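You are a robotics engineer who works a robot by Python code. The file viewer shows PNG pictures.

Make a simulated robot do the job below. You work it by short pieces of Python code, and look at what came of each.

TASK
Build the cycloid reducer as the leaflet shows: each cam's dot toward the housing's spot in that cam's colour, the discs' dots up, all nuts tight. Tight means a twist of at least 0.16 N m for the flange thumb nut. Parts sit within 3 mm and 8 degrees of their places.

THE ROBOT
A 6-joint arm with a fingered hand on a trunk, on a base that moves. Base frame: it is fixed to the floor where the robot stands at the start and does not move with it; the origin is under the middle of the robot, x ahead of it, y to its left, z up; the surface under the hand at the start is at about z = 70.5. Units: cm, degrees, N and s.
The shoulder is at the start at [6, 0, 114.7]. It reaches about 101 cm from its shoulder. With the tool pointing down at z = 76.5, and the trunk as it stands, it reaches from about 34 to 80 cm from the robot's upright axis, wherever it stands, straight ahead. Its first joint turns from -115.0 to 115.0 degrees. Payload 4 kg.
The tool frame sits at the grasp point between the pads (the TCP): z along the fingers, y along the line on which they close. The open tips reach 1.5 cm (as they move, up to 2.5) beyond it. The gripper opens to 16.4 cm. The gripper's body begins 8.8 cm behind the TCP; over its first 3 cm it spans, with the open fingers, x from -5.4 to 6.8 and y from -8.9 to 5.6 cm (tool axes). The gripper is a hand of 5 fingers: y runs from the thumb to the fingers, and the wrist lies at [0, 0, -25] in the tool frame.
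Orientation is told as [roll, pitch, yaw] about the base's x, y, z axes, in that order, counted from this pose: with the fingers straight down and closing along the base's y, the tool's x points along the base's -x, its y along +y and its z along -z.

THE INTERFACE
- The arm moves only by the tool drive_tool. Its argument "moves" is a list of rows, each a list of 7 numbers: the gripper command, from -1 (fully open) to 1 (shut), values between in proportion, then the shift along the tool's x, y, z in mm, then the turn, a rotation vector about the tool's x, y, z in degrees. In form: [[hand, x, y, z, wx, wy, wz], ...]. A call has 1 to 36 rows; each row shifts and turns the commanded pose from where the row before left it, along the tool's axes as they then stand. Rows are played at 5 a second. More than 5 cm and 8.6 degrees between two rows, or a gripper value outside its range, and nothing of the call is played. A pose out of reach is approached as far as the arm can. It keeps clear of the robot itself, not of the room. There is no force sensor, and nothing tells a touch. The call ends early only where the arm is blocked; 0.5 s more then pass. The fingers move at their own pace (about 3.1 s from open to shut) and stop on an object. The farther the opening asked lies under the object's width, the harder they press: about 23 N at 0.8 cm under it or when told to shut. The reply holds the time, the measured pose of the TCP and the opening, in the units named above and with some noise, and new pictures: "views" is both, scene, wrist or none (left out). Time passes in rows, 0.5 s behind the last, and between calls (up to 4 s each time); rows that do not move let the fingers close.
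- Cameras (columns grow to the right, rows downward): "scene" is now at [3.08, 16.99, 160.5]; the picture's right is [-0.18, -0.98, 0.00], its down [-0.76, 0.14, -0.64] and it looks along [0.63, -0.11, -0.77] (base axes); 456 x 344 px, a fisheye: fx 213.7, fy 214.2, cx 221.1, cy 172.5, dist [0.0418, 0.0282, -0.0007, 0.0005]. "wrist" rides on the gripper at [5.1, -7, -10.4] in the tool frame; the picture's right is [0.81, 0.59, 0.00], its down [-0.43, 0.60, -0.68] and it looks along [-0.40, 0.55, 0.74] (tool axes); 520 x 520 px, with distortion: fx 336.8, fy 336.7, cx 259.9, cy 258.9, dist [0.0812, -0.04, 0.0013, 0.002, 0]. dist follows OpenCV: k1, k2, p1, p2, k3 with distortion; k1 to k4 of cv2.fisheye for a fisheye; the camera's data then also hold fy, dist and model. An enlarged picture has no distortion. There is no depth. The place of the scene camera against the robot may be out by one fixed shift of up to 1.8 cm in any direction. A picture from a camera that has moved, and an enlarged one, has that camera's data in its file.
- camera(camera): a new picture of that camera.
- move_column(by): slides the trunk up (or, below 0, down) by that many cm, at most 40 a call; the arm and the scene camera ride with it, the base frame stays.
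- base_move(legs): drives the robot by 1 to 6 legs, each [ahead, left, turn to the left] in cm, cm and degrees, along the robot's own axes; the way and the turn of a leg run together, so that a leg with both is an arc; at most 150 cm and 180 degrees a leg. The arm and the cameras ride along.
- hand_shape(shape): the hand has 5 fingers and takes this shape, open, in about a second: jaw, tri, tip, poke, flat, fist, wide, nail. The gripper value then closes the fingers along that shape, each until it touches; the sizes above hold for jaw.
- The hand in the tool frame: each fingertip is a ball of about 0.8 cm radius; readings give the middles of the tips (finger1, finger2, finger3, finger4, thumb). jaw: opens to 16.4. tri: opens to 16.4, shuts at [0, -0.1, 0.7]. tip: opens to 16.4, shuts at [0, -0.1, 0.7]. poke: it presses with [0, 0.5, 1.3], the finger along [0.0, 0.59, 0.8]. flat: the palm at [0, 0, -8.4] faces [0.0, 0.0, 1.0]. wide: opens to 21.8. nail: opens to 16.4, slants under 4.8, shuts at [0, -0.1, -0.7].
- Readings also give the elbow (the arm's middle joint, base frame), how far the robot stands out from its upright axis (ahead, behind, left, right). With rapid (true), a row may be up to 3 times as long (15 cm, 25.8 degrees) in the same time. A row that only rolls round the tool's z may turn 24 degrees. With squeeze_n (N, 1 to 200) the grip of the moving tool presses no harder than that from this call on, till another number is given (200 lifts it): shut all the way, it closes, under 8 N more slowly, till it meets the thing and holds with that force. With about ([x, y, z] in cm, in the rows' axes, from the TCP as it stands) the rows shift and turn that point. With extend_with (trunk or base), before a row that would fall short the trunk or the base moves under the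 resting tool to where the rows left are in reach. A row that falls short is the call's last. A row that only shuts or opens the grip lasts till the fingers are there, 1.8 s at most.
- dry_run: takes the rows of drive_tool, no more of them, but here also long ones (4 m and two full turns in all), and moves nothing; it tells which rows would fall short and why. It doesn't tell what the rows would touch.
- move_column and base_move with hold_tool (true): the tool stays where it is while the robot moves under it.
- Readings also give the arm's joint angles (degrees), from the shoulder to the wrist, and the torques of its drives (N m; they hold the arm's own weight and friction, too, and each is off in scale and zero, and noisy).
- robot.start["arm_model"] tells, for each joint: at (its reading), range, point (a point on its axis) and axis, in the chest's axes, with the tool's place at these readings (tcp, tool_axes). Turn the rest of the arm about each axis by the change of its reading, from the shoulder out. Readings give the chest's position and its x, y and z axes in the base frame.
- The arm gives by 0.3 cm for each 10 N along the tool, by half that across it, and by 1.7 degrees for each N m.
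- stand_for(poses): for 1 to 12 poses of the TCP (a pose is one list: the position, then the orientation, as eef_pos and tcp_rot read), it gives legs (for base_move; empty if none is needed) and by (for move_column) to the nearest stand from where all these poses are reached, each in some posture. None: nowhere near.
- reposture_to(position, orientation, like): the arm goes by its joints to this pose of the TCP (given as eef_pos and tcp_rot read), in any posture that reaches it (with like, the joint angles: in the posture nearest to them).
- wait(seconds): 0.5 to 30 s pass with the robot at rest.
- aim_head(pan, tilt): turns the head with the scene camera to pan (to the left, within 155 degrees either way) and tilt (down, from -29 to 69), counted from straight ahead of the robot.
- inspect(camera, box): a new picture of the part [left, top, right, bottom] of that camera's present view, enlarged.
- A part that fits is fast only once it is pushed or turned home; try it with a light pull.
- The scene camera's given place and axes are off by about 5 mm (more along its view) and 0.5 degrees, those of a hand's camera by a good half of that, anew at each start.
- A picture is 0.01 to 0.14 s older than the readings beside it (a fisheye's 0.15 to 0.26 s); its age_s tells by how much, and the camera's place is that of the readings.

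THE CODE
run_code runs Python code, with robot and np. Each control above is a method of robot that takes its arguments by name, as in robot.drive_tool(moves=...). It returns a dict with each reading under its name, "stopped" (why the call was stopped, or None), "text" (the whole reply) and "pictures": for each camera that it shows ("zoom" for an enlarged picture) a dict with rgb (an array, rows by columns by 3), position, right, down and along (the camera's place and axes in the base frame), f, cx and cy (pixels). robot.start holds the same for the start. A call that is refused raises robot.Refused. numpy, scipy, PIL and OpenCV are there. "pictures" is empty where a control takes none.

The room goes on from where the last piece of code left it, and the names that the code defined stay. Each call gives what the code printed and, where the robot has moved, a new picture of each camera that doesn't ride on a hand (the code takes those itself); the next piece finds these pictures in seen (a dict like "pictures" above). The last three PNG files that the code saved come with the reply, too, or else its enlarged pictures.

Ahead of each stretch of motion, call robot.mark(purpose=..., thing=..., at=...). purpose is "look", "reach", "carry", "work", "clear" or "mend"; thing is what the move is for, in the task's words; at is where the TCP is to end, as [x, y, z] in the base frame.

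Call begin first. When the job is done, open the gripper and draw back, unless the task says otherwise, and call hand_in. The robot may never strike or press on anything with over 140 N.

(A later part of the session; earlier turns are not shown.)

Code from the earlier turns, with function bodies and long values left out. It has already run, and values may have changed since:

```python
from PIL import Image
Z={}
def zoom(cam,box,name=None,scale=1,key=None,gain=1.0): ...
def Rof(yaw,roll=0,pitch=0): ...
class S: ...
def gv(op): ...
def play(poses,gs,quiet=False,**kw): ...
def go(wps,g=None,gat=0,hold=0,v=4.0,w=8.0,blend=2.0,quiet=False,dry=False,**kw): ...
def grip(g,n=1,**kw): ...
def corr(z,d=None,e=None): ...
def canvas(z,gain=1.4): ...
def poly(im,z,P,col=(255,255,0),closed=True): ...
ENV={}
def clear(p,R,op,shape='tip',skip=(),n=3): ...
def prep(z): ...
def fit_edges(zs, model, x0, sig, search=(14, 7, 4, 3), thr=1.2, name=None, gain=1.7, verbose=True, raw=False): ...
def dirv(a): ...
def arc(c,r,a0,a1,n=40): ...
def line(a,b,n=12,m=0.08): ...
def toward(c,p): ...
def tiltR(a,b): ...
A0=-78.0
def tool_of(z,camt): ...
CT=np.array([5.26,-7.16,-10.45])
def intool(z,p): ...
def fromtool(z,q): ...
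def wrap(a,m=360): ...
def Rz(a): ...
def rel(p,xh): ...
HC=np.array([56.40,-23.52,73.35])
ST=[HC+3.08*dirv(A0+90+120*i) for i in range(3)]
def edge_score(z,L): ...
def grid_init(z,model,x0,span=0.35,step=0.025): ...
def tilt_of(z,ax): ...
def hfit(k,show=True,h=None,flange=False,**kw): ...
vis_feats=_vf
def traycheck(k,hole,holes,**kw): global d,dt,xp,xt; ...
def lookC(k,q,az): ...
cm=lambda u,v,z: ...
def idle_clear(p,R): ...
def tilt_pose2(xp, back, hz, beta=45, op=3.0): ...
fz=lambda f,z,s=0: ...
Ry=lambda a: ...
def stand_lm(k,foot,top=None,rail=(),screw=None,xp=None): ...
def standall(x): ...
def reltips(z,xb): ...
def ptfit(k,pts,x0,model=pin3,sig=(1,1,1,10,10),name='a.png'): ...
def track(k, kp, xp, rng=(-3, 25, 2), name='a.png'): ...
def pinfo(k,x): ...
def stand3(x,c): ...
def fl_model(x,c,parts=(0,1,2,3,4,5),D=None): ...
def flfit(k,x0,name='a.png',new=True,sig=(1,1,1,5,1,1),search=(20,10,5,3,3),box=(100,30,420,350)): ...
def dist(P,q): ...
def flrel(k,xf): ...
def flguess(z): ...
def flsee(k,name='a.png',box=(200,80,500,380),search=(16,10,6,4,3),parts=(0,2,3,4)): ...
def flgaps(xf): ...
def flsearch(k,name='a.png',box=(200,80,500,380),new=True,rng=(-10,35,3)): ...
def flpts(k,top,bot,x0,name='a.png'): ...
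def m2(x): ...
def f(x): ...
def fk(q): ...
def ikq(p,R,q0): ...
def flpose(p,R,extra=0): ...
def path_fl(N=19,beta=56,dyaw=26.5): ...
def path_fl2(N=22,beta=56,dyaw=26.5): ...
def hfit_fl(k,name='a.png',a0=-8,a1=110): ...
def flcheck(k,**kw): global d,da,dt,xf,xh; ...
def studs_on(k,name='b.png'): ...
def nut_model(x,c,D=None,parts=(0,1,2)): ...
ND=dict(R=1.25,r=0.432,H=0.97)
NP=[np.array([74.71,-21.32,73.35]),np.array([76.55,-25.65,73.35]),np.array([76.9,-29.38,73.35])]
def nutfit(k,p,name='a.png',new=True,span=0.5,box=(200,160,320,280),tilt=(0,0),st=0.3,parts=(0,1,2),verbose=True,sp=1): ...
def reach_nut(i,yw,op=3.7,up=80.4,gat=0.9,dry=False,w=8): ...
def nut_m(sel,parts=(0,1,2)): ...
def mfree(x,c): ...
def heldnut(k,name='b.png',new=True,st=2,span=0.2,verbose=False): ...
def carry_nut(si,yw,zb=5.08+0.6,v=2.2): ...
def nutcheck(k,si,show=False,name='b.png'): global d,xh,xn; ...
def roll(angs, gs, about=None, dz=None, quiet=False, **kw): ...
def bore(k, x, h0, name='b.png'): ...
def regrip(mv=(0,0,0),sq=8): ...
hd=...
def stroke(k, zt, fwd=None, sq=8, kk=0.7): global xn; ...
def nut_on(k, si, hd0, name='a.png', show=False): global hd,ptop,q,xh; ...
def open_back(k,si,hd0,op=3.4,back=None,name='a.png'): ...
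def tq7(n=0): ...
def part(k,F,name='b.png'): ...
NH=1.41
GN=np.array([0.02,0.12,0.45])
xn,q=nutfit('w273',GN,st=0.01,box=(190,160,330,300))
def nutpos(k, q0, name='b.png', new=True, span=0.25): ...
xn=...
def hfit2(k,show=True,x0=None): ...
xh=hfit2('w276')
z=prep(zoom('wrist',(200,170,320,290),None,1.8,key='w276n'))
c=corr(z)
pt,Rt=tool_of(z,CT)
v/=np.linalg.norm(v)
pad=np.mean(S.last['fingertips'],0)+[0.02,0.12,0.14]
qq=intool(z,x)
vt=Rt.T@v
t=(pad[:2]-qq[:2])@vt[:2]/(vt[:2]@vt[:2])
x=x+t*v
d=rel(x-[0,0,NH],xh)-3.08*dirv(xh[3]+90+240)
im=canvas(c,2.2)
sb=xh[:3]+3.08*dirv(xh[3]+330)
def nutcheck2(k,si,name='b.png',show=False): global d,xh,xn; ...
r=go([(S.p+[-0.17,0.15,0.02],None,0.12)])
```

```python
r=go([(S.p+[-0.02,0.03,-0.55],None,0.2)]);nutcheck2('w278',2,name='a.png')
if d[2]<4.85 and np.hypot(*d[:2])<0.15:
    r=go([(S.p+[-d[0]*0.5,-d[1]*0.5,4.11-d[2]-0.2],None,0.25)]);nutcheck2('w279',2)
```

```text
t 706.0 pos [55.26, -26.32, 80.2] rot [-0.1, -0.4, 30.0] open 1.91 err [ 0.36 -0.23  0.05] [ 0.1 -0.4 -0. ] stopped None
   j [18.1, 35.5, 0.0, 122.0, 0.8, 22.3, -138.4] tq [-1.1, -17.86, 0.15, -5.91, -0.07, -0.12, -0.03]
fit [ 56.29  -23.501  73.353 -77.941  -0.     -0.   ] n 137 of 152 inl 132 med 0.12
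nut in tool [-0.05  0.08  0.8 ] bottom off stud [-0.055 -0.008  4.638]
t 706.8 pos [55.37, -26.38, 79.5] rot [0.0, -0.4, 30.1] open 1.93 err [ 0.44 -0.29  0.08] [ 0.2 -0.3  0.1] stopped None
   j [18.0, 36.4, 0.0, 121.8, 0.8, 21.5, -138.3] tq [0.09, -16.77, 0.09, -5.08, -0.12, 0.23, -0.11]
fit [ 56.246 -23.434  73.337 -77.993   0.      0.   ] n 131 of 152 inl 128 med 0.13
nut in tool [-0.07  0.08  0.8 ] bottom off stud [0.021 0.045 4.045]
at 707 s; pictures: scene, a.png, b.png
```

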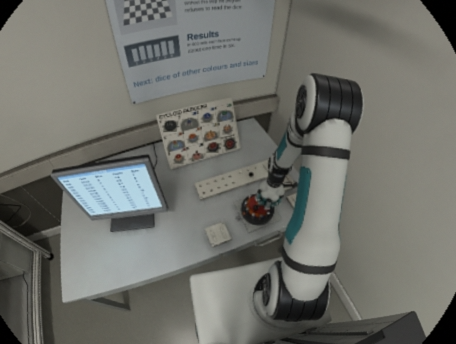

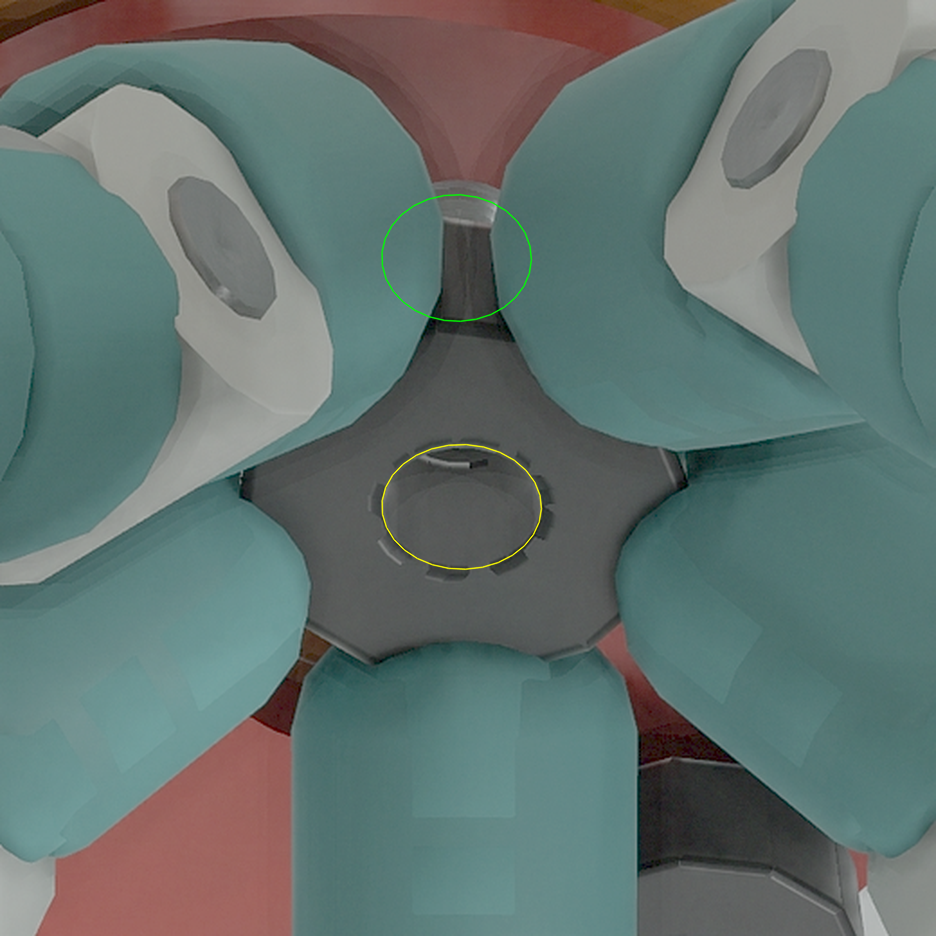

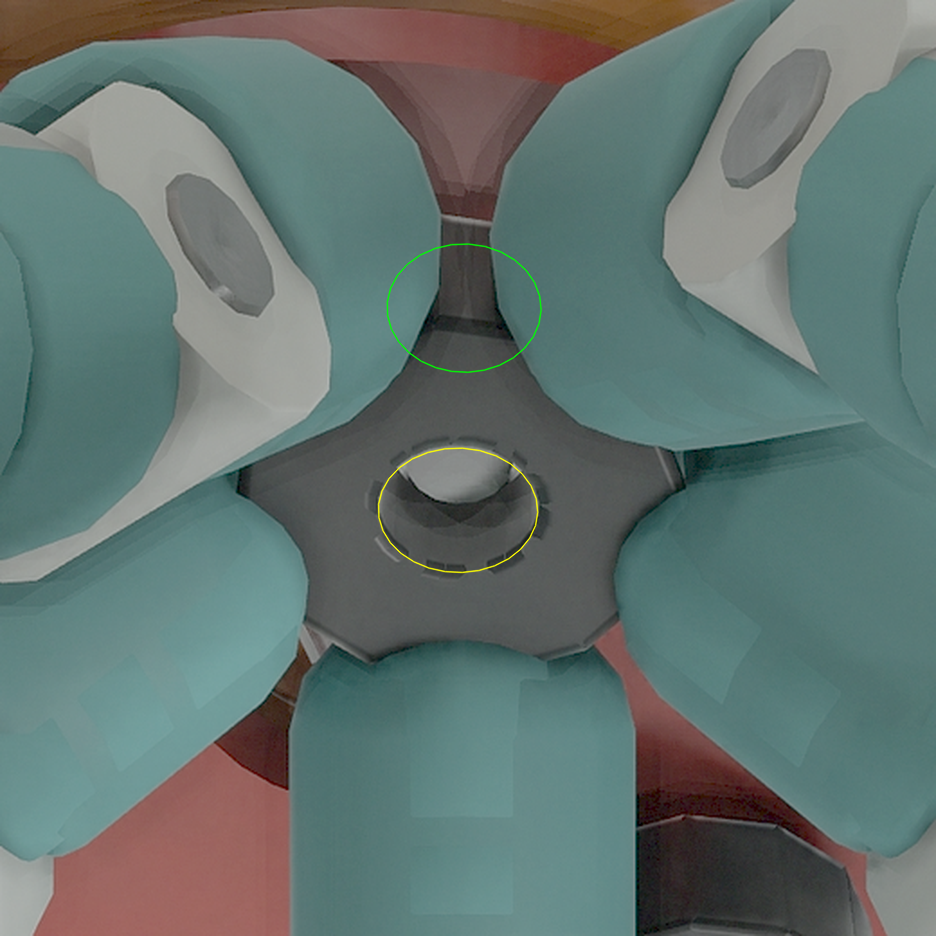

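```python
robot.mark(purpose='work',thing='flange thumb nut',at=[round(float(v),1) for v in S.p])
r=play([(S.p+[0,0,-0.17],S.R.copy())],[1],quiet=True)
F1=[8,16,22]+[24]*9+[22,12,6];print(sum(F1),r['joint angles'][6]+sum(F1))
r=roll(F1,[1]*len(F1));print(r['fingertips'])
def nut_on(k,si,hd0,name='a.png',show=False):
    global xh,q,hd,ptop
    xh=hfit2(k,show=show);z=prep(zoom('wrist',(200,170,320,290),None,1.8,key=k+'n'));z['teal']=np.zeros_like(z['teal']);c=corr(z)
    s=xh[:3]+tiltR(*xh[4:])@(3.08*dirv(xh[3]+90+120*si)+[0,0,5.075]);A=toward(c,s);rt=np.array(c['right']);dn=np.r_[c['down'][:2],0]/np.linalg.norm(c['down'][:2])
    w=110 if hd0<0.2 else 70
    def m(y,c):
        p=s+y[0]*rt+y[1]*dn
        return [arc(p,0.295,A+180-w,A+180+w,36),arc(p+[0,0,y[2]-0.02],ND['r'],A-100 if hd0<0 else A-180,A+100 if hd0<0 else A+180,40)]
    best=(-1,None)
    for a in np.arange(-0.12,0.121,0.02):
        for b in np.arange(-0.14,0.141,0.02):
            sc=edge_score(z,m([a,b,hd0],c)[:1])
            if sc>best[0]:best=(sc,[a,b,hd0])
    y=best[1];best=(-1,None)
    for h in np.arange(hd0-0.08,hd0+0.121,0.01):
        sc=edge_score(z,m([y[0],y[1],h],c)[1:])
        if sc>best[0]:best=(sc,[y[0],y[1],h])
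    y=fit_edges(z,m,best[1],[1,1,1],search=(3,2),thr=0.4,name=name,gain=2.2,verbose=False)
    hd=float(y[2]);ptop=s+y[0]*rt+y[1]*dn+[0,0,hd];q=intool(z,ptop);print('stud seen off',y[:2].round(2),'depth',round(hd,3),'nut top in tool',q.round(2));return hd
nut_on('w280',2,0.34,show=True,name='b.png')
```

```text
302 163.7
t 710.5 pos [55.27, -26.42, 79.49] rot [-0.1, -0.1, 88.2] open 1.94 err [ 0.34 -0.33  0.24] [ 0.1 -0.1  0.2] stopped None
   j [17.9, 36.6, 0.0, 121.6, 0.5, 21.6, 163.9] tq [-1.78, -16.09, 0.23, -4.03, 0.1, 0.75, -0.15]
[[1.56, -0.46, 0.71], [1.02, 1.3, 0.64], [-1.02, 1.3, 0.61], [-1.64, -0.62, 0.59], [0.01, -1.8, 0.57]]
fit [ 56.383 -23.487  73.292 -78.31   -0.      0.   ] n 142 of 182 inl 140 med 0.13
stud seen off [-0.03 -0.02] depth 0.359 nut top in tool [-0.02 -0.02  0.69]
at 711 s; pictures: scene, a.png, b.png
```

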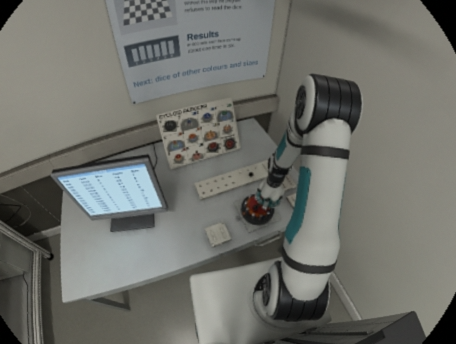

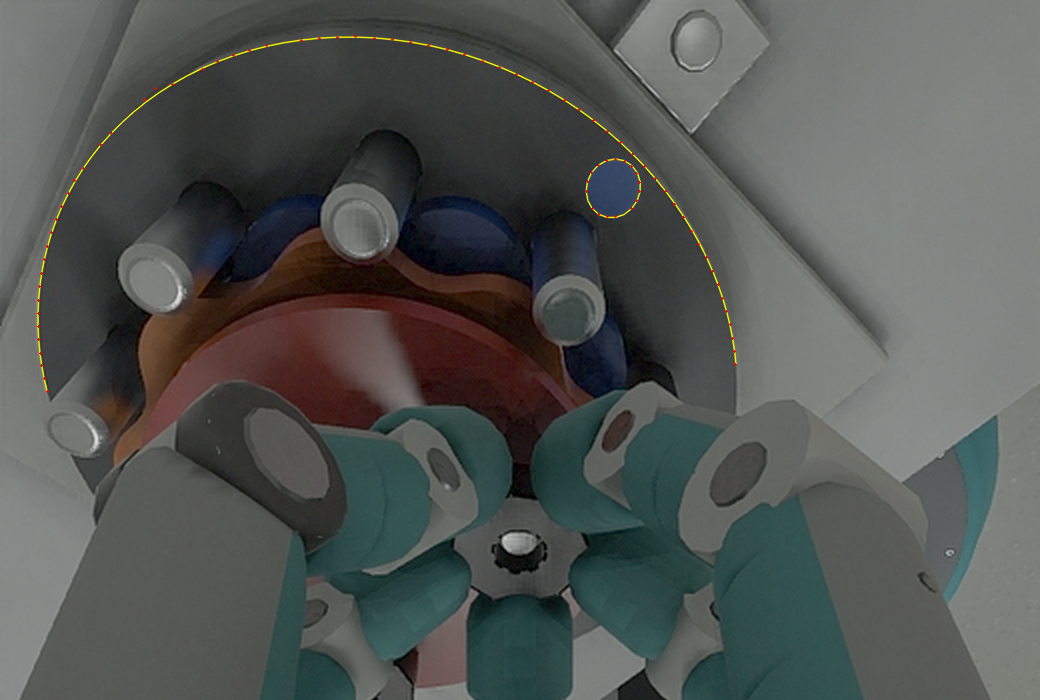

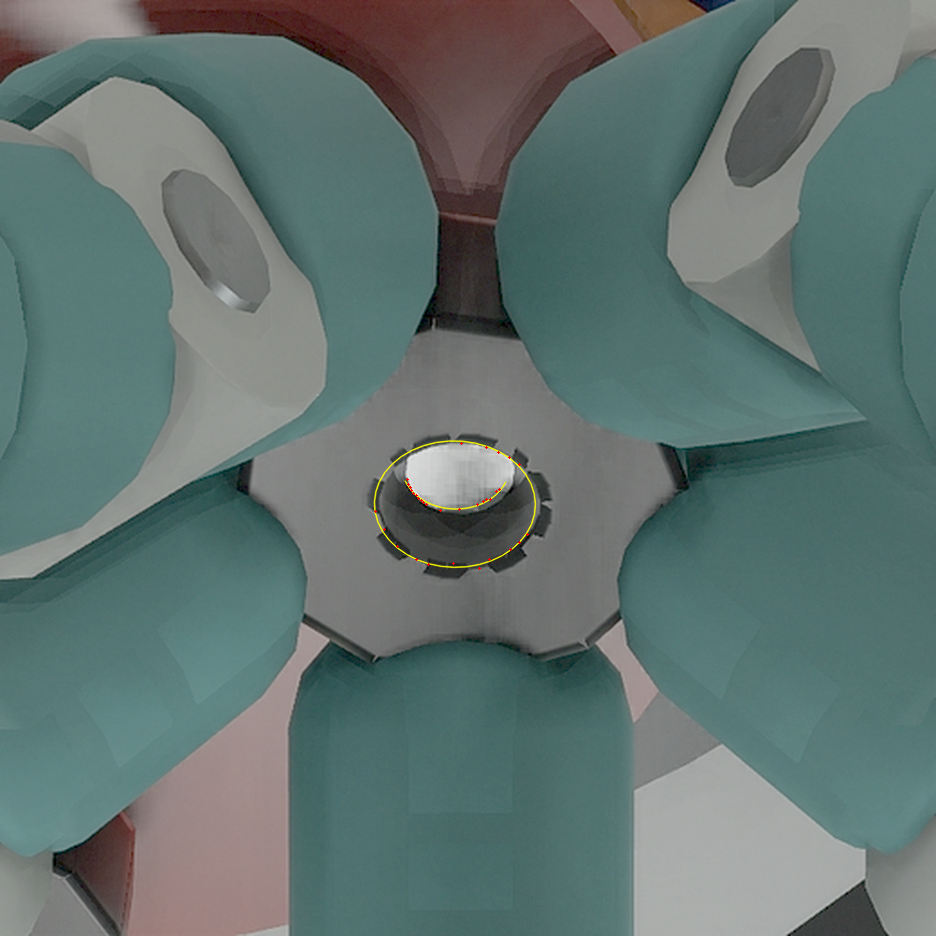

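```python
for op in(3.1,3.4):print(op,[clear(np.r_[ST[2][:2],73.35+zc+0.68],Rof(yw),op,'jaw',skip=('st252','sl2','flange'),n=1) for zc in(4.65,4.9) for yw in(-168+0,)])
def cycle(k,si,hd0,zt,op=3.2):
    open_back('w%da'%k,si,hd0,op=op)
    if np.hypot(q[0],q[1]-0.1)<0.33 and 0.1<q[2]<1.0:return stroke('w%db'%k,zt)
    print('CHECK')
r=cycle(281,2,0.34,0.3,op=3.3)
if r:r=cycle(282,2,0.22,0.3,op=3.3)
```

```text
3.1 [[(0.17, 'M1', 'th')], [(0.31, 'M1', 'th')]]
3.4 [[(0.07, 'M1', 'th')], [(0.21, 'M1', 'th')]]
j7 -165.8 tq [-1.17, -18.24, 0.16, -5.89, -0.04, 0.09, -0.03]
fit [ 56.286 -23.541  73.371 -77.898   0.     -0.   ] n 141 of 172 inl 139 med 0.11
stud seen off [-0.  0.] depth 0.334 nut top in tool [-0.15  0.05  0.55]
grip: open 1.79 tip z [-0.04  0.    0.68] tq [-1.2, -18.0, 0.18, -6.28, -0.01, -0.3, -0.11]
t 720.5 pos [55.31, -26.37, 78.98] rot [-0.1, 0.1, 87.9] open 1.83 err [ 0.29 -0.36 -0.02] [-0.1 -0.1 -0.1] stopped None
   j [17.7, 37.5, 0.0, 121.1, -0.2, 21.3, 165.0] tq [-3.78, -19.97, 0.22, -7.0, 0.38, -0.23, -0.06]
tips [ 0.   -0.05  0.67]
j7 -165.6 tq [-1.05, -18.51, 0.28, -5.81, 0.11, 0.06, -0.11]
fit [ 56.22  -23.419  73.436 -77.914   0.     -0.   ] n 140 of 172 inl 139 med 0.1
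stud seen off [ 0.01 -0.  ] depth 0.221 nut top in tool [-0.06  0.07  0.4 ]
grip: open 1.76 tip z [0.   0.01 0.75] tq [-1.42, -18.04, 0.18, -5.24, 0.01, -0.14, -0.08]
t 730.5 pos [55.33, -26.37, 78.87] rot [-0.4, 0.1, 88.3] open 1.88 err [ 0.26 -0.4  -0.03] [-0.1 -0.4  0.3] stopped None
   j [17.8, 37.6, 0.0, 121.3, 0.0, 20.8, 164.6] tq [-2.38, -19.66, 0.15, -7.0, 0.1, -0.21, -0.06]
tips [-0.    0.02  0.7 ]
at 730 s; pictures: scene, a.png, b.png
```

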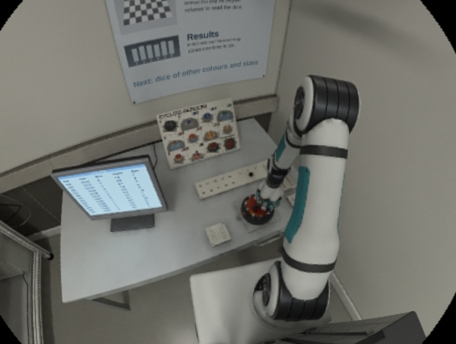

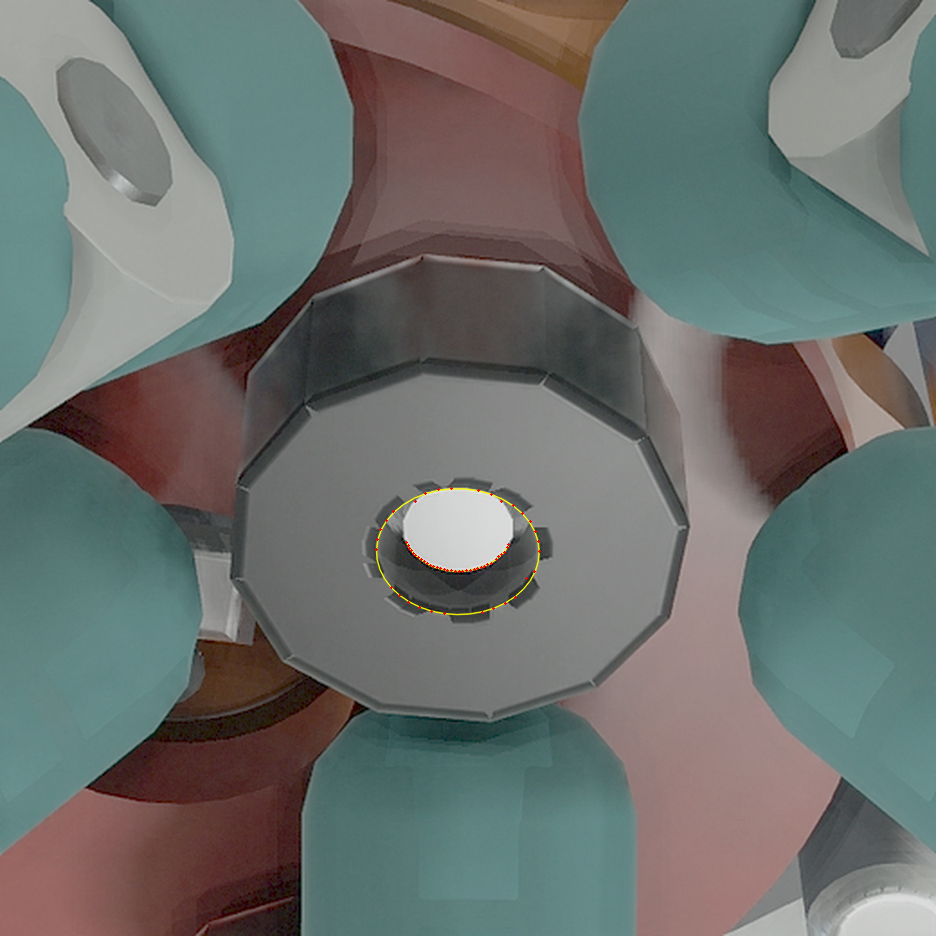

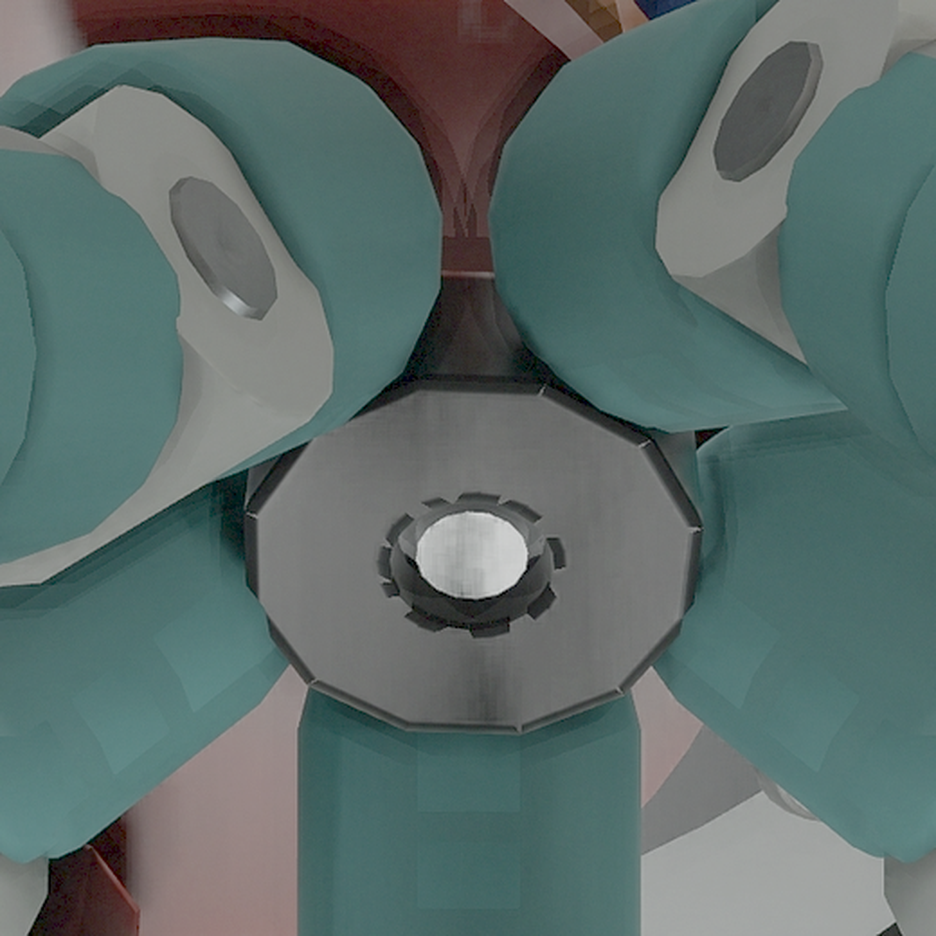

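```python
r=cycle(283,2,0.11,0.32,op=3.3)
def final(k,si,hd0,op=3.2,goal=0.29,zt=0.36):
    open_back('w%da'%k,si,hd0,op=op)
    if not(np.hypot(q[0],q[1]-0.1)<0.33 and 0.1<q[2]<1.0):print('CHECK');return
    mv=S.R@(q-[0.02,0.1,zt]);mv[:2]*=0.7
    r=regrip(mv if np.linalg.norm(mv)>0.07 else (0,0,0),8)
    if r['opening']>2.15:print('odd');return
    a=max(20,(hd+0.056)/0.125*360-10);n=max(3,int(np.ceil(a/19)));w=np.minimum(np.minimum(np.arange(1,n+1),np.arange(n,0,-1)),2.);F=list(w/w.sum()*a)
    if max(F)>24:F=[a/n]*n
    print('free run',round(a));r=part('w%db0'%k,F)
    for i in range(6):
        if r['joint torques'][6]+0.08>goal or r['joint angles'][6]>140:break
        r=part('w%db%d'%(k,i+1),[12,12] if r['joint torques'][6]+0.08<0.12 else [7,7])
    return r
if r:r=final(284,2,0.0)
```

```text
j7 -166.1 tq [-0.88, -18.57, 0.13, -6.03, 0.08, 0.01, -0.14]
fit [ 56.399 -23.554  73.365 -78.058  -0.     -0.   ] n 138 of 172 inl 137 med 0.14
stud seen off [0.01 0.01] depth 0.11 nut top in tool [0.13 0.08 0.43]
grip: open 1.73 tip z [ 0.02 -0.01  0.7 ] tq [-0.5, -17.55, 0.39, -5.44, -0.1, 0.03, -0.14]
t 740.4 pos [55.4, -26.3, 78.71] rot [-0.2, -0.1, 88.3] open 1.73 err [ 0.37 -0.26 -0.08] [ 0.1 -0.2  0.3] stopped None
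   j [17.8, 37.6, 0.0, 121.2, 0.6, 20.8, 163.9] tq [-2.07, -18.93, 0.26, -5.71, 0.07, 0.06, -0.09]
tips [0.03 0.03 0.68]
j7 -165.9 tq [-0.9, -18.85, 0.33, -5.08, 0.04, -0.11, -0.11]
fit [ 56.4   -23.383  73.271 -78.038  -0.      0.   ] n 134 of 172 inl 134 med 0.14
stud seen off [-0.01  0.  ] depth 0.0 nut top in tool [0.04 0.14 0.4 ]
grip: open 1.96 tip z [ 0.02 -0.04  0.69] tq [-1.31, -18.5, 0.2, -6.3, -0.07, -0.22, -0.05]
free run 151
j7 -13.6 tq [-1.63, -20.59, 0.2, -7.63, 0.34, -0.34, 0.0] rot err [-0.1  0.   0.1] open 2.01
   finger twist -3.8 tip z 0.66
j7 9.0 tq [-1.24, -20.48, 0.05, -6.37, 0.2, -0.04, 0.21] rot err [ 0.1 -0.3  0.6] open 1.99
   finger twist -1.7 tip z 0.64
j7 23.4 tq [-1.2, -21.48, 0.08, -8.09, 0.49, -0.44, 0.29] rot err [-0.2  0.2  0.7] open 2.04
   finger twist -2.5 tip z 0.65
at 751 s; pictures: scene, a.png, b.png
```

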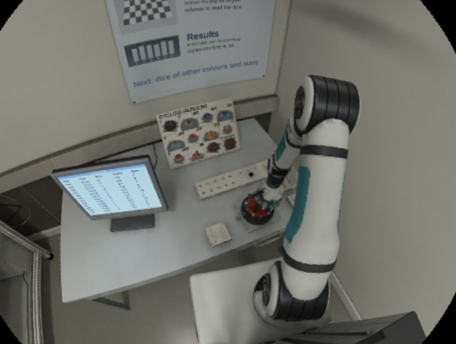

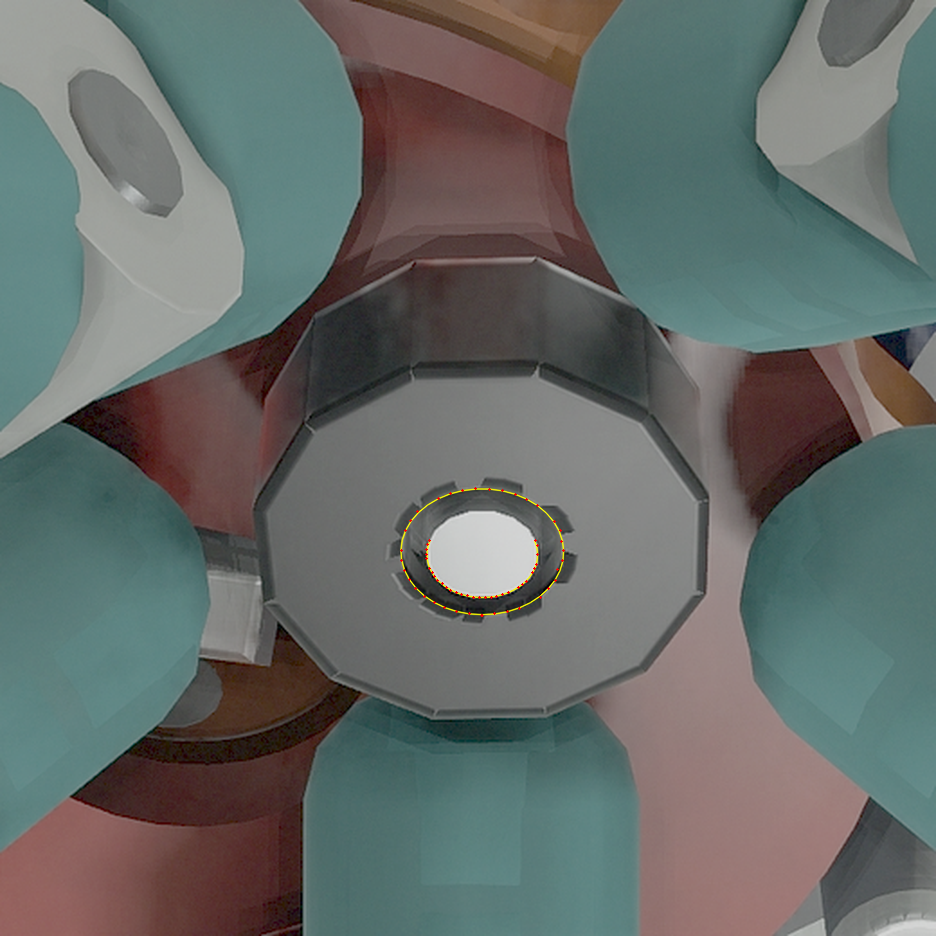

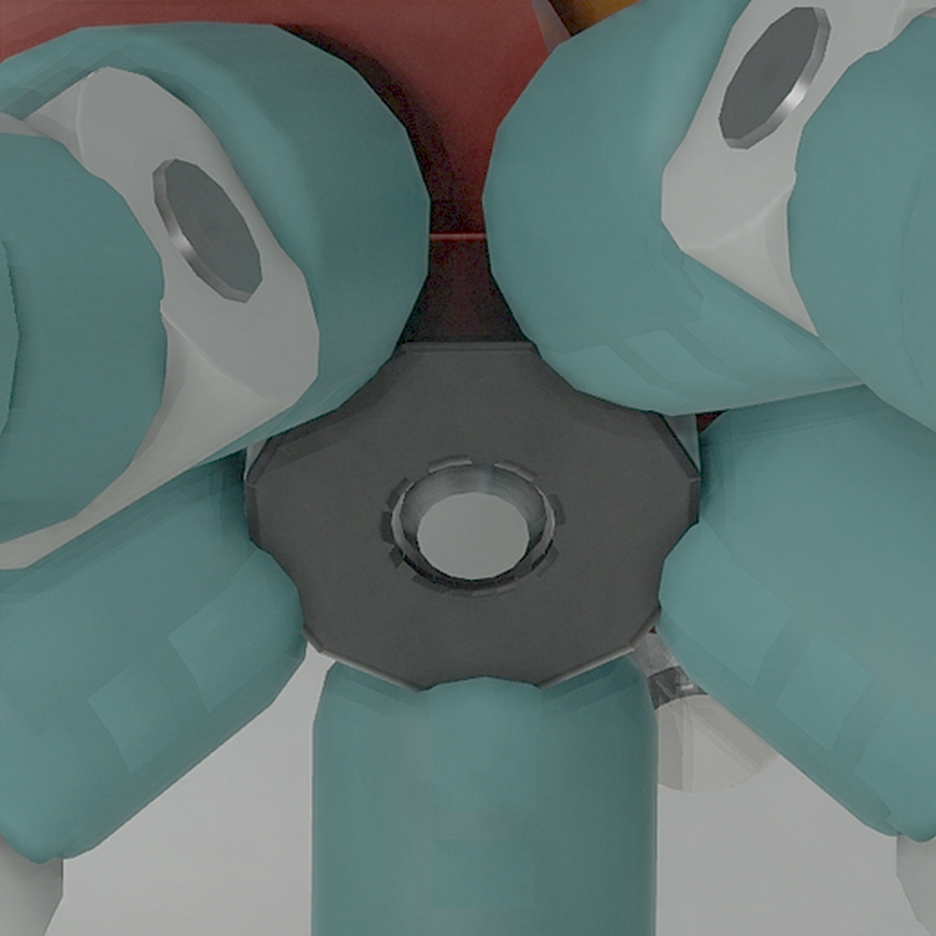

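```python
nut_on('w285',2,-0.06,'b.png')
ENV.pop('N2');ENV['M2']=('cyl',np.r_[ST[2][:2],73.35],1.25,73.35+5.02)
print(clear(NP[1]+[0,0,0.35],Rof(-79.3),3.5,'jaw',skip=('N1','tray')))
robot.mark(purpose='clear',thing='flange thumb nut',at=[round(float(v),1) for v in np.r_[S.p[:2],80.4]])
r=grip(gv(3.2),n=1,squeeze_n=200)
if r['opening']>2.8:
    r=reach_nut(1,-79.3,op=3.6,up=80.6);print(r['fingertips'])
    xn,q=nutfit('w286',NP[1]+[0,0,-0.1],box=(190,130,330,270),st=0.01)
```

```text
fit [ 56.431 -23.409  73.343 -78.106  -0.001   0.005] n 78 of 100 inl 78 med 0.11
stud seen off [0.01 0.02] depth 0.007 nut top in tool [0.06 0.04 0.44]
[(0.84, 'peg1', 'f3'), (1.52, 'peg0', 'f2'), (1.56, 'peg2', 'f3')]
t 753.5 pos [55.43, -26.47, 78.87] rot [0.0, -0.1, -131.2] open 3.2 err [ 0.4  -0.43  0.08] [-0.1  0.1  0.2] stopped None
   j [17.8, 37.6, 0.0, 121.1, -0.2, 21.3, 24.1] tq [-1.49, -17.94, 0.21, -5.46, 0.0, -0.03, -0.08]
t 756.2 pos [76.34, -25.59, 75.56] rot [0.1, 0.0, -79.2] open 3.62 err [ 0.25 -0.25  0.06] [ 0.  -0.1  0.1] stopped None
   j [11.5, 61.4, 0.0, 76.3, 0.2, 42.0, -22.0] tq [-1.17, -26.26, 0.23, -8.16, 0.08, -0.05, -0.06]
[[2.39, -0.79, 0.69], [1.52, 2.11, 0.54], [-1.5, 2.1, 0.81], [-2.47, -0.83, 0.57], [-0.06, -2.62, 0.58]]
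fit [ 76.63  -25.564  73.282  13.154   0.      0.   ] n 82 of 102 inl 82 med 0.14
nut in tool [0.047 0.149 2.334] angle in hand 2.5
at 756 s; pictures: scene, b.png, a.png
```

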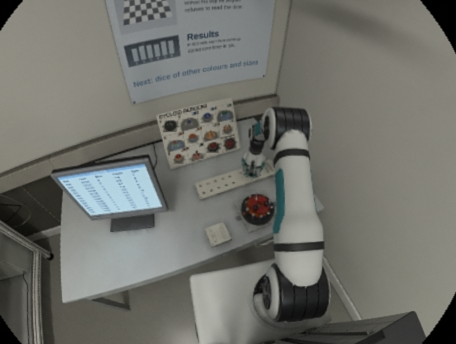

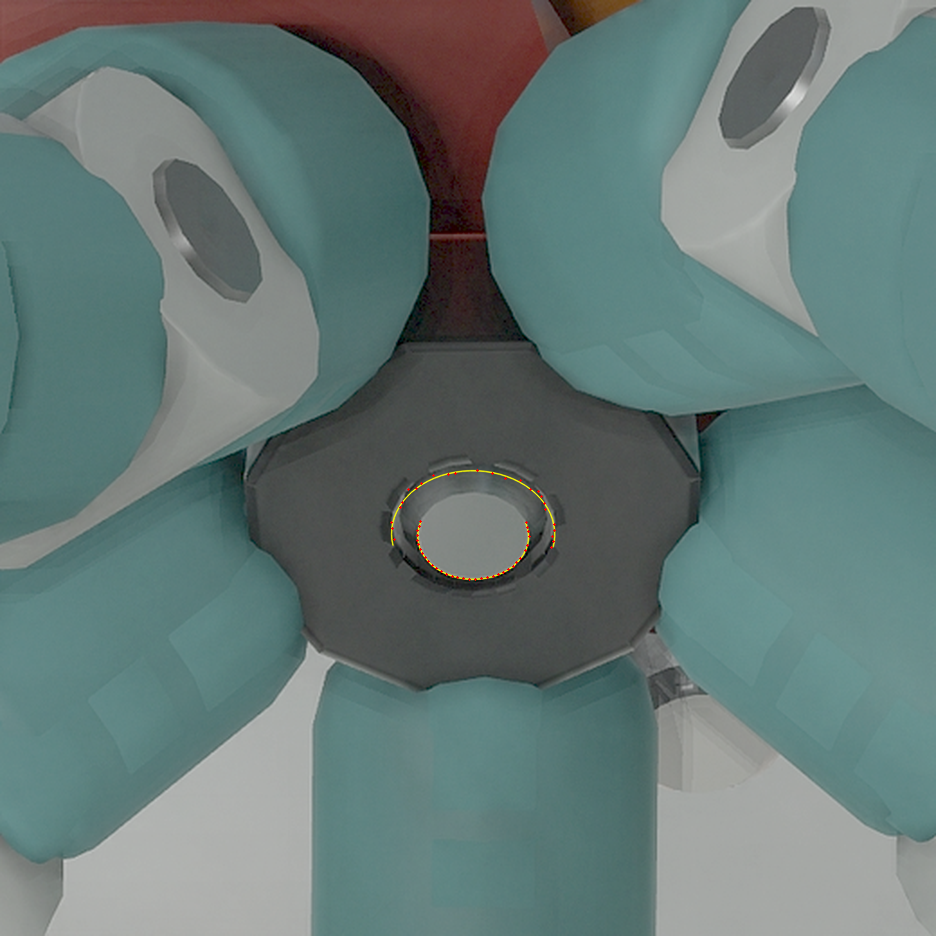

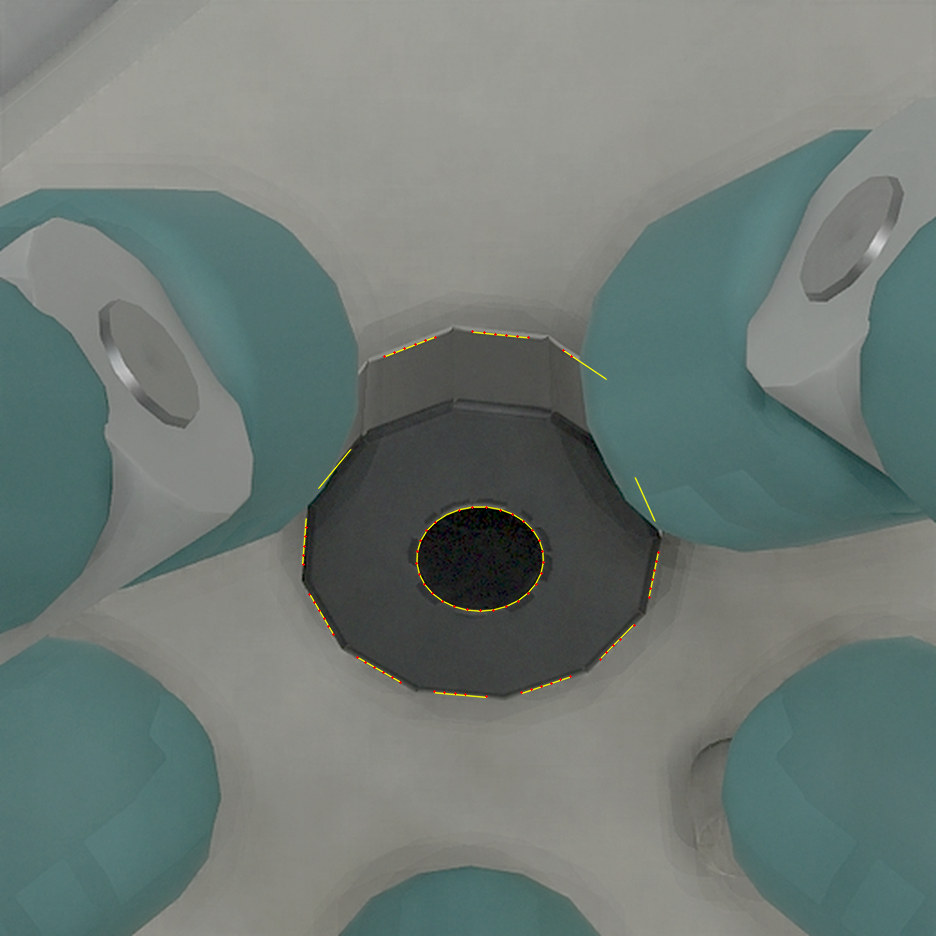

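```python
mv=S.R@(q-[0.02,0.12,0.38]);P0_=S.p.copy()
r=go([(P0_+[mv[0]*0.5,mv[1]*0.5,mv[2]-0.06],None,0.7)],blend=0.1)
xn,q=nutfit('w287',GN,st=0.01,box=(190,160,330,300),name=None)
if np.hypot(q[0]-0.02,q[1]-0.12)<0.3 and 0.25<q[2]<0.55:
    r=grip(1.0,n=3,squeeze_n=8);print(r['fingertips'])
    xn=nutpos('w288',[0.02,0.12,q[2]-0.05],name='a.png');h0=S.held.copy()
    if 1.55<r['opening']<2.15:
        robot.mark(purpose='carry',thing='flange thumb nut',at=[round(float(ST[0][0]),1),round(float(ST[0][1]),1),80.0])
        r=go([(S.p+[0,0,1.3],None,0.6)]);xn=nutpos('w289',S.held);print('moved',(S.held-h0).round(2))
```

```text
t 757.2 pos [76.49, -25.62, 73.7] rot [0.2, 0.0, -79.2] open 3.62 err [ 0.39 -0.29  0.21] [ 0.  -0.2  0.1] stopped None
   j [11.6, 64.0, 0.0, 74.6, 0.2, 41.0, -22.1] tq [-0.82, -24.26, 0.26, -8.03, 0.07, -0.06, -0.15]
fit [ 76.592 -25.511  73.234  13.18    0.      0.   ] n 99 of 102 inl 92 med 0.37
nut in tool [0.185 0.086 0.434] angle in hand 2.4
t 758.3 pos [76.49, -25.62, 73.73] rot [0.1, 0.0, -79.2] open 2.24 err [ 0.39 -0.29  0.24] [ 0.  -0.1  0.1] stopped None
   j [11.6, 64.0, 0.0, 74.5, 0.2, 41.1, -22.1] tq [-1.01, -24.42, 0.36, -8.31, 0.04, -0.19, -0.14]
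[[1.75, -0.59, 0.65], [0.97, 1.42, 0.74], [-1.06, 1.4, 0.7], [-1.81, -0.49, 0.65], [-0.01, -1.99, 0.55]]
nut in tool [-0.008  0.01   0.455] pads [-0.01  0.07  0.8 ]
at 758 s; pictures: scene, a.png
```

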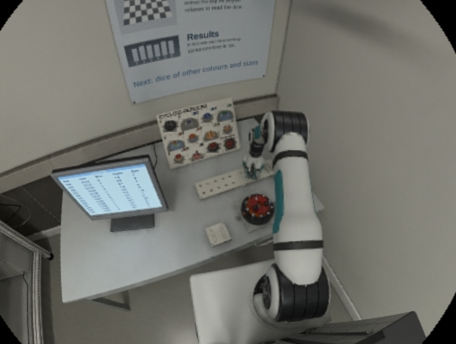

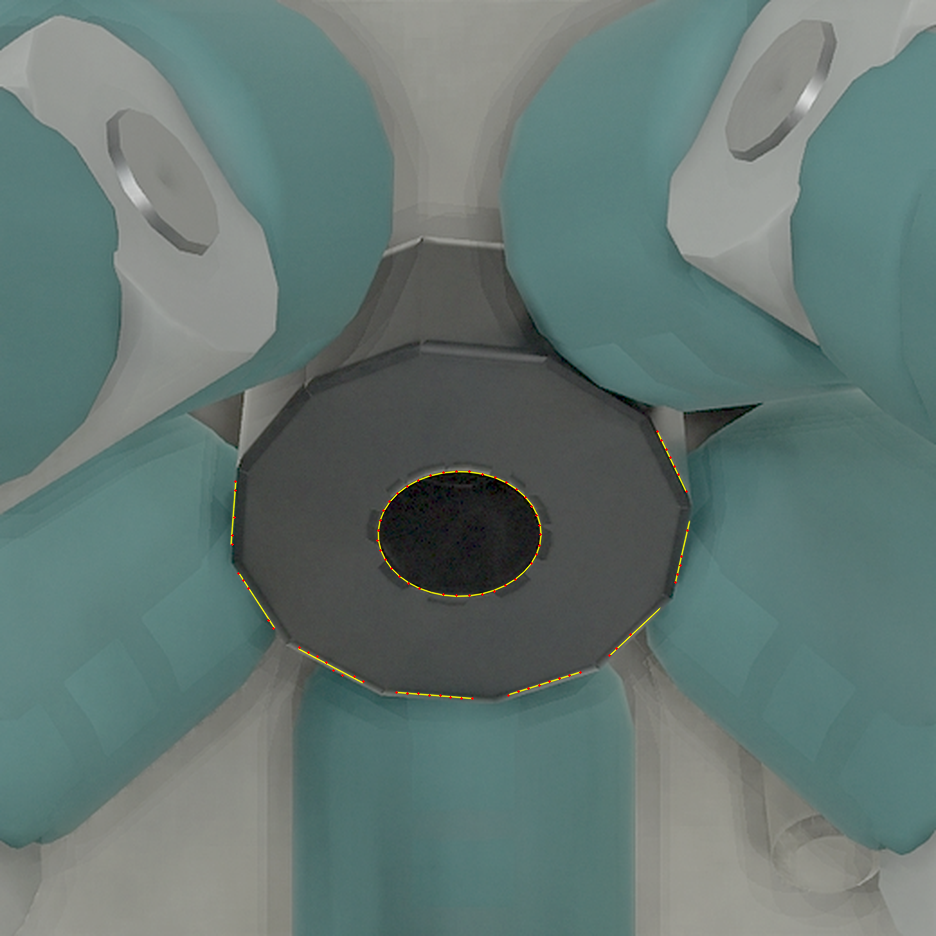

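```python
import inspect as _i
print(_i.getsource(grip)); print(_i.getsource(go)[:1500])
r=grip(1.0,n=2)
print(r['opening'],np.round(r['fingertips'],2))
x=nutpos('w289',S.held)
```

```text
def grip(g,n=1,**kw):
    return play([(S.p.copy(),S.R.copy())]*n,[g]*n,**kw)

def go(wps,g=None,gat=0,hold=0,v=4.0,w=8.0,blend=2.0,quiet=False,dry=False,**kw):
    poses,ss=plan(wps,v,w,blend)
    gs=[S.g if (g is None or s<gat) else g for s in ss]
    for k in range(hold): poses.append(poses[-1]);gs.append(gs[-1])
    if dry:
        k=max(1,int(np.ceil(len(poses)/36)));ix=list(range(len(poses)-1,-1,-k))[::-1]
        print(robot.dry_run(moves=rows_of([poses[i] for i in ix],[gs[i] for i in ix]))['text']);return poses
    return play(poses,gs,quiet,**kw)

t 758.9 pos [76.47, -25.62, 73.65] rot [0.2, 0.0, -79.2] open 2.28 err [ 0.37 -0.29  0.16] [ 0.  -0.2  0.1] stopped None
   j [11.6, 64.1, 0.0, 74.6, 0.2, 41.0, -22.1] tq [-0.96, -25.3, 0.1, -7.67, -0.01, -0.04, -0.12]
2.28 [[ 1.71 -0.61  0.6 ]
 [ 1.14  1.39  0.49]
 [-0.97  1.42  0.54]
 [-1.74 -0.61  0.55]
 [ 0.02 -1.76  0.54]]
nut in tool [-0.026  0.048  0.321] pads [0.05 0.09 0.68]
at 759 s; pictures: scene, b.png
```

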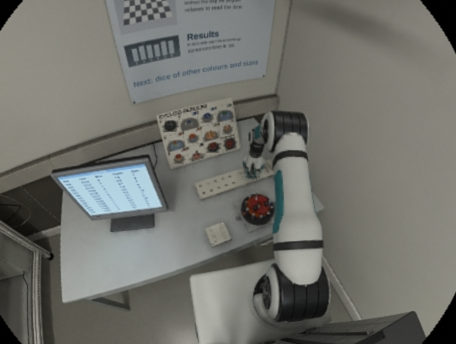

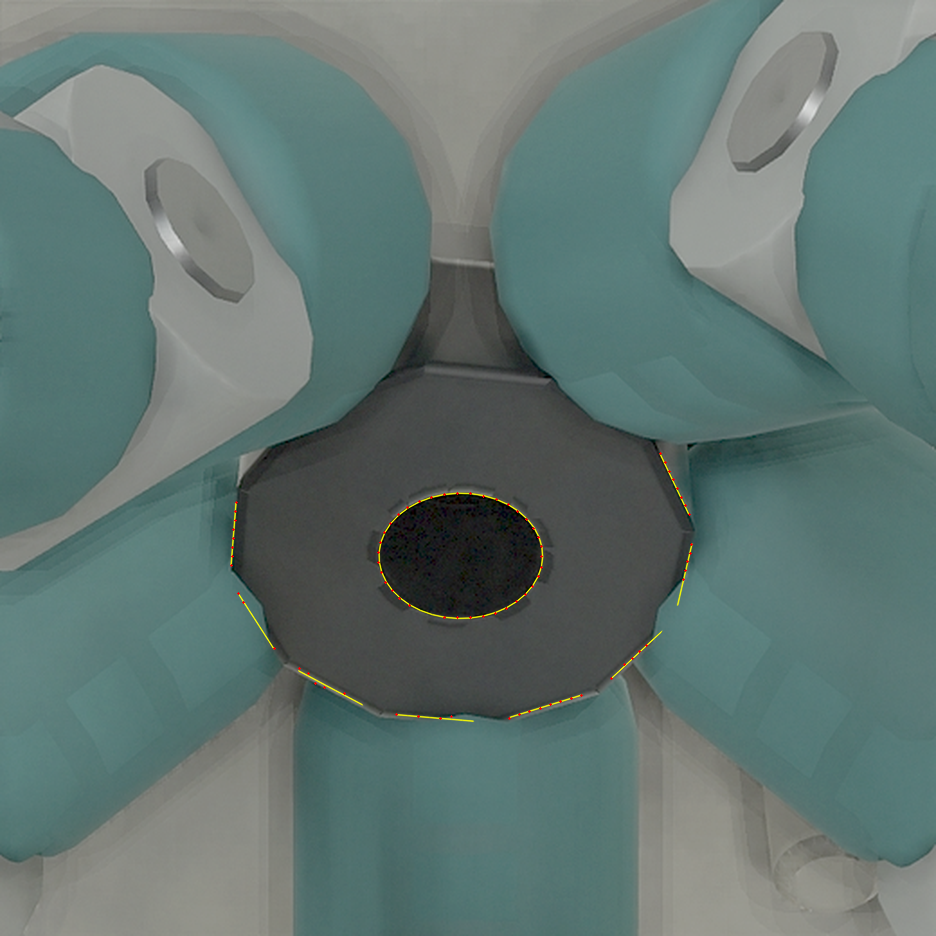

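```python
robot.mark(purpose='carry',thing='flange thumb nut',at=[round(float(ST[0][0]),1),round(float(ST[0][1]),1),80.0])
r=go([(S.p+[0,0,1.3],None,0.8)],blend=0.1)
print(r['opening'],np.round(r['fingertips'],2))
x=nutpos('w290',S.held); print(x.round(2))
```

```text
t 759.8 pos [76.23, -25.58, 74.82] rot [0.2, 0.0, -79.2] open 2.28 err [ 0.13 -0.25  0.03] [ 0.  -0.2  0.1] stopped None
   j [11.6, 62.3, 0.0, 76.0, 0.2, 41.4, -22.0] tq [-1.49, -25.59, 0.23, -8.51, 0.03, 0.15, -0.05]
2.28 [[ 1.71 -0.61  0.6 ]
 [ 1.14  1.39  0.49]
 [-0.97  1.42  0.54]
 [-1.74 -0.61  0.55]
 [ 0.02 -1.76  0.54]]
nut in tool [-0.023  0.045  0.318] pads [0.05 0.09 0.68]
[ 76.51 -25.67  74.48  12.76   0.04   0.37]
at 760 s; pictures: scene, b.png
```

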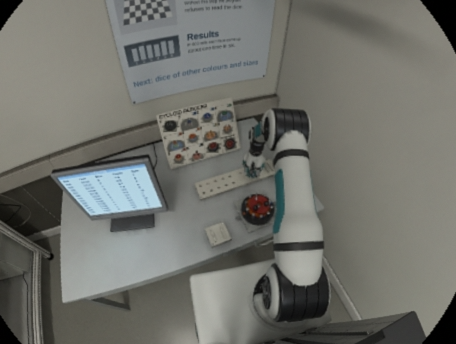

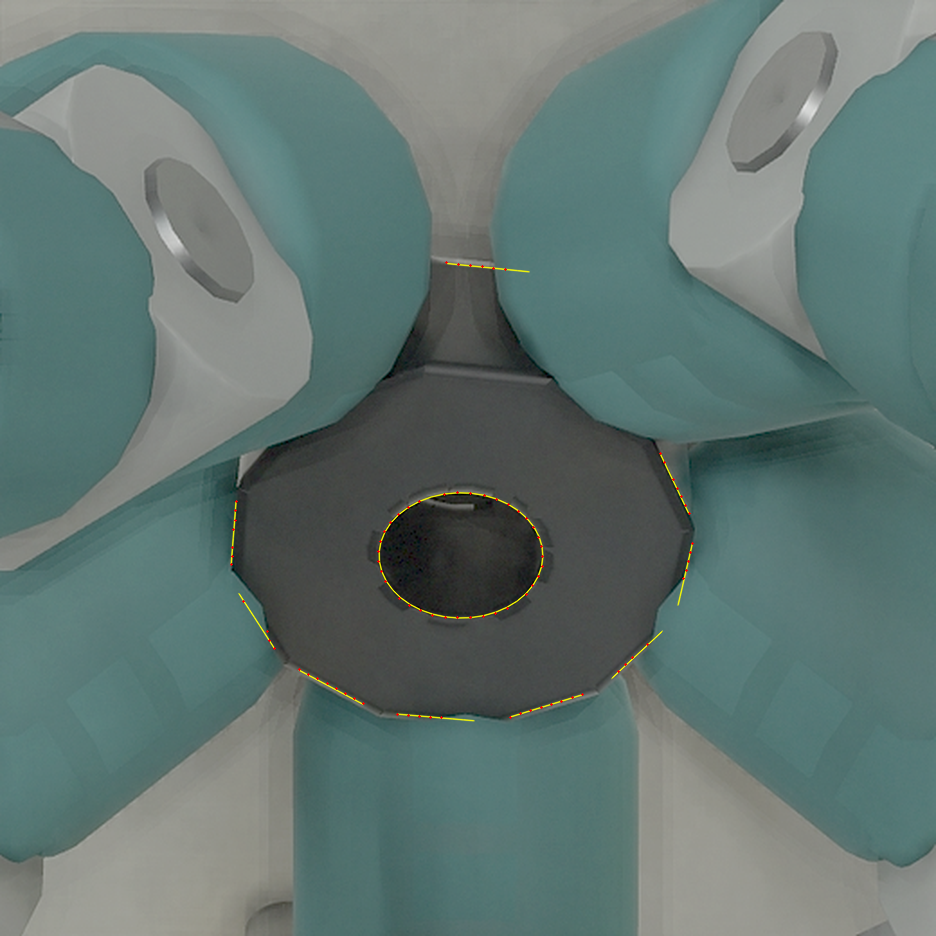

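```python
r=carry_nut(0,20)
print(np.round(r['fingertips'],2))
d=nutcheck2('w291',0,show=True)
```

```text
t 763.5 pos [59.67, -22.92, 80.62] rot [0.1, -0.2, 20.1] open 2.25 err [ 0.61 -0.24  0.02] [ 0.2 -0.2  0.1] stopped None
   j [12.4, 37.7, 0.0, 116.0, 0.5, 26.1, -122.4] tq [-1.35, -19.13, 0.31, -6.61, 0.01, 0.11, -0.07]
[[ 1.58 -0.47  0.65]
 [ 1.14  1.39  0.49]
 [-0.97  1.42  0.54]
 [-1.74 -0.61  0.55]
 [ 0.03 -1.75  0.66]]
fit [ 56.353 -23.428  73.246 -78.001   0.002  -0.001] n 97 of 124 inl 96 med 0.16
nut in tool [-0.03  0.07  0.33] bottom off stud [ 0.256 -0.265  5.499]
at 764 s; pictures: scene, a.png, b.png
```

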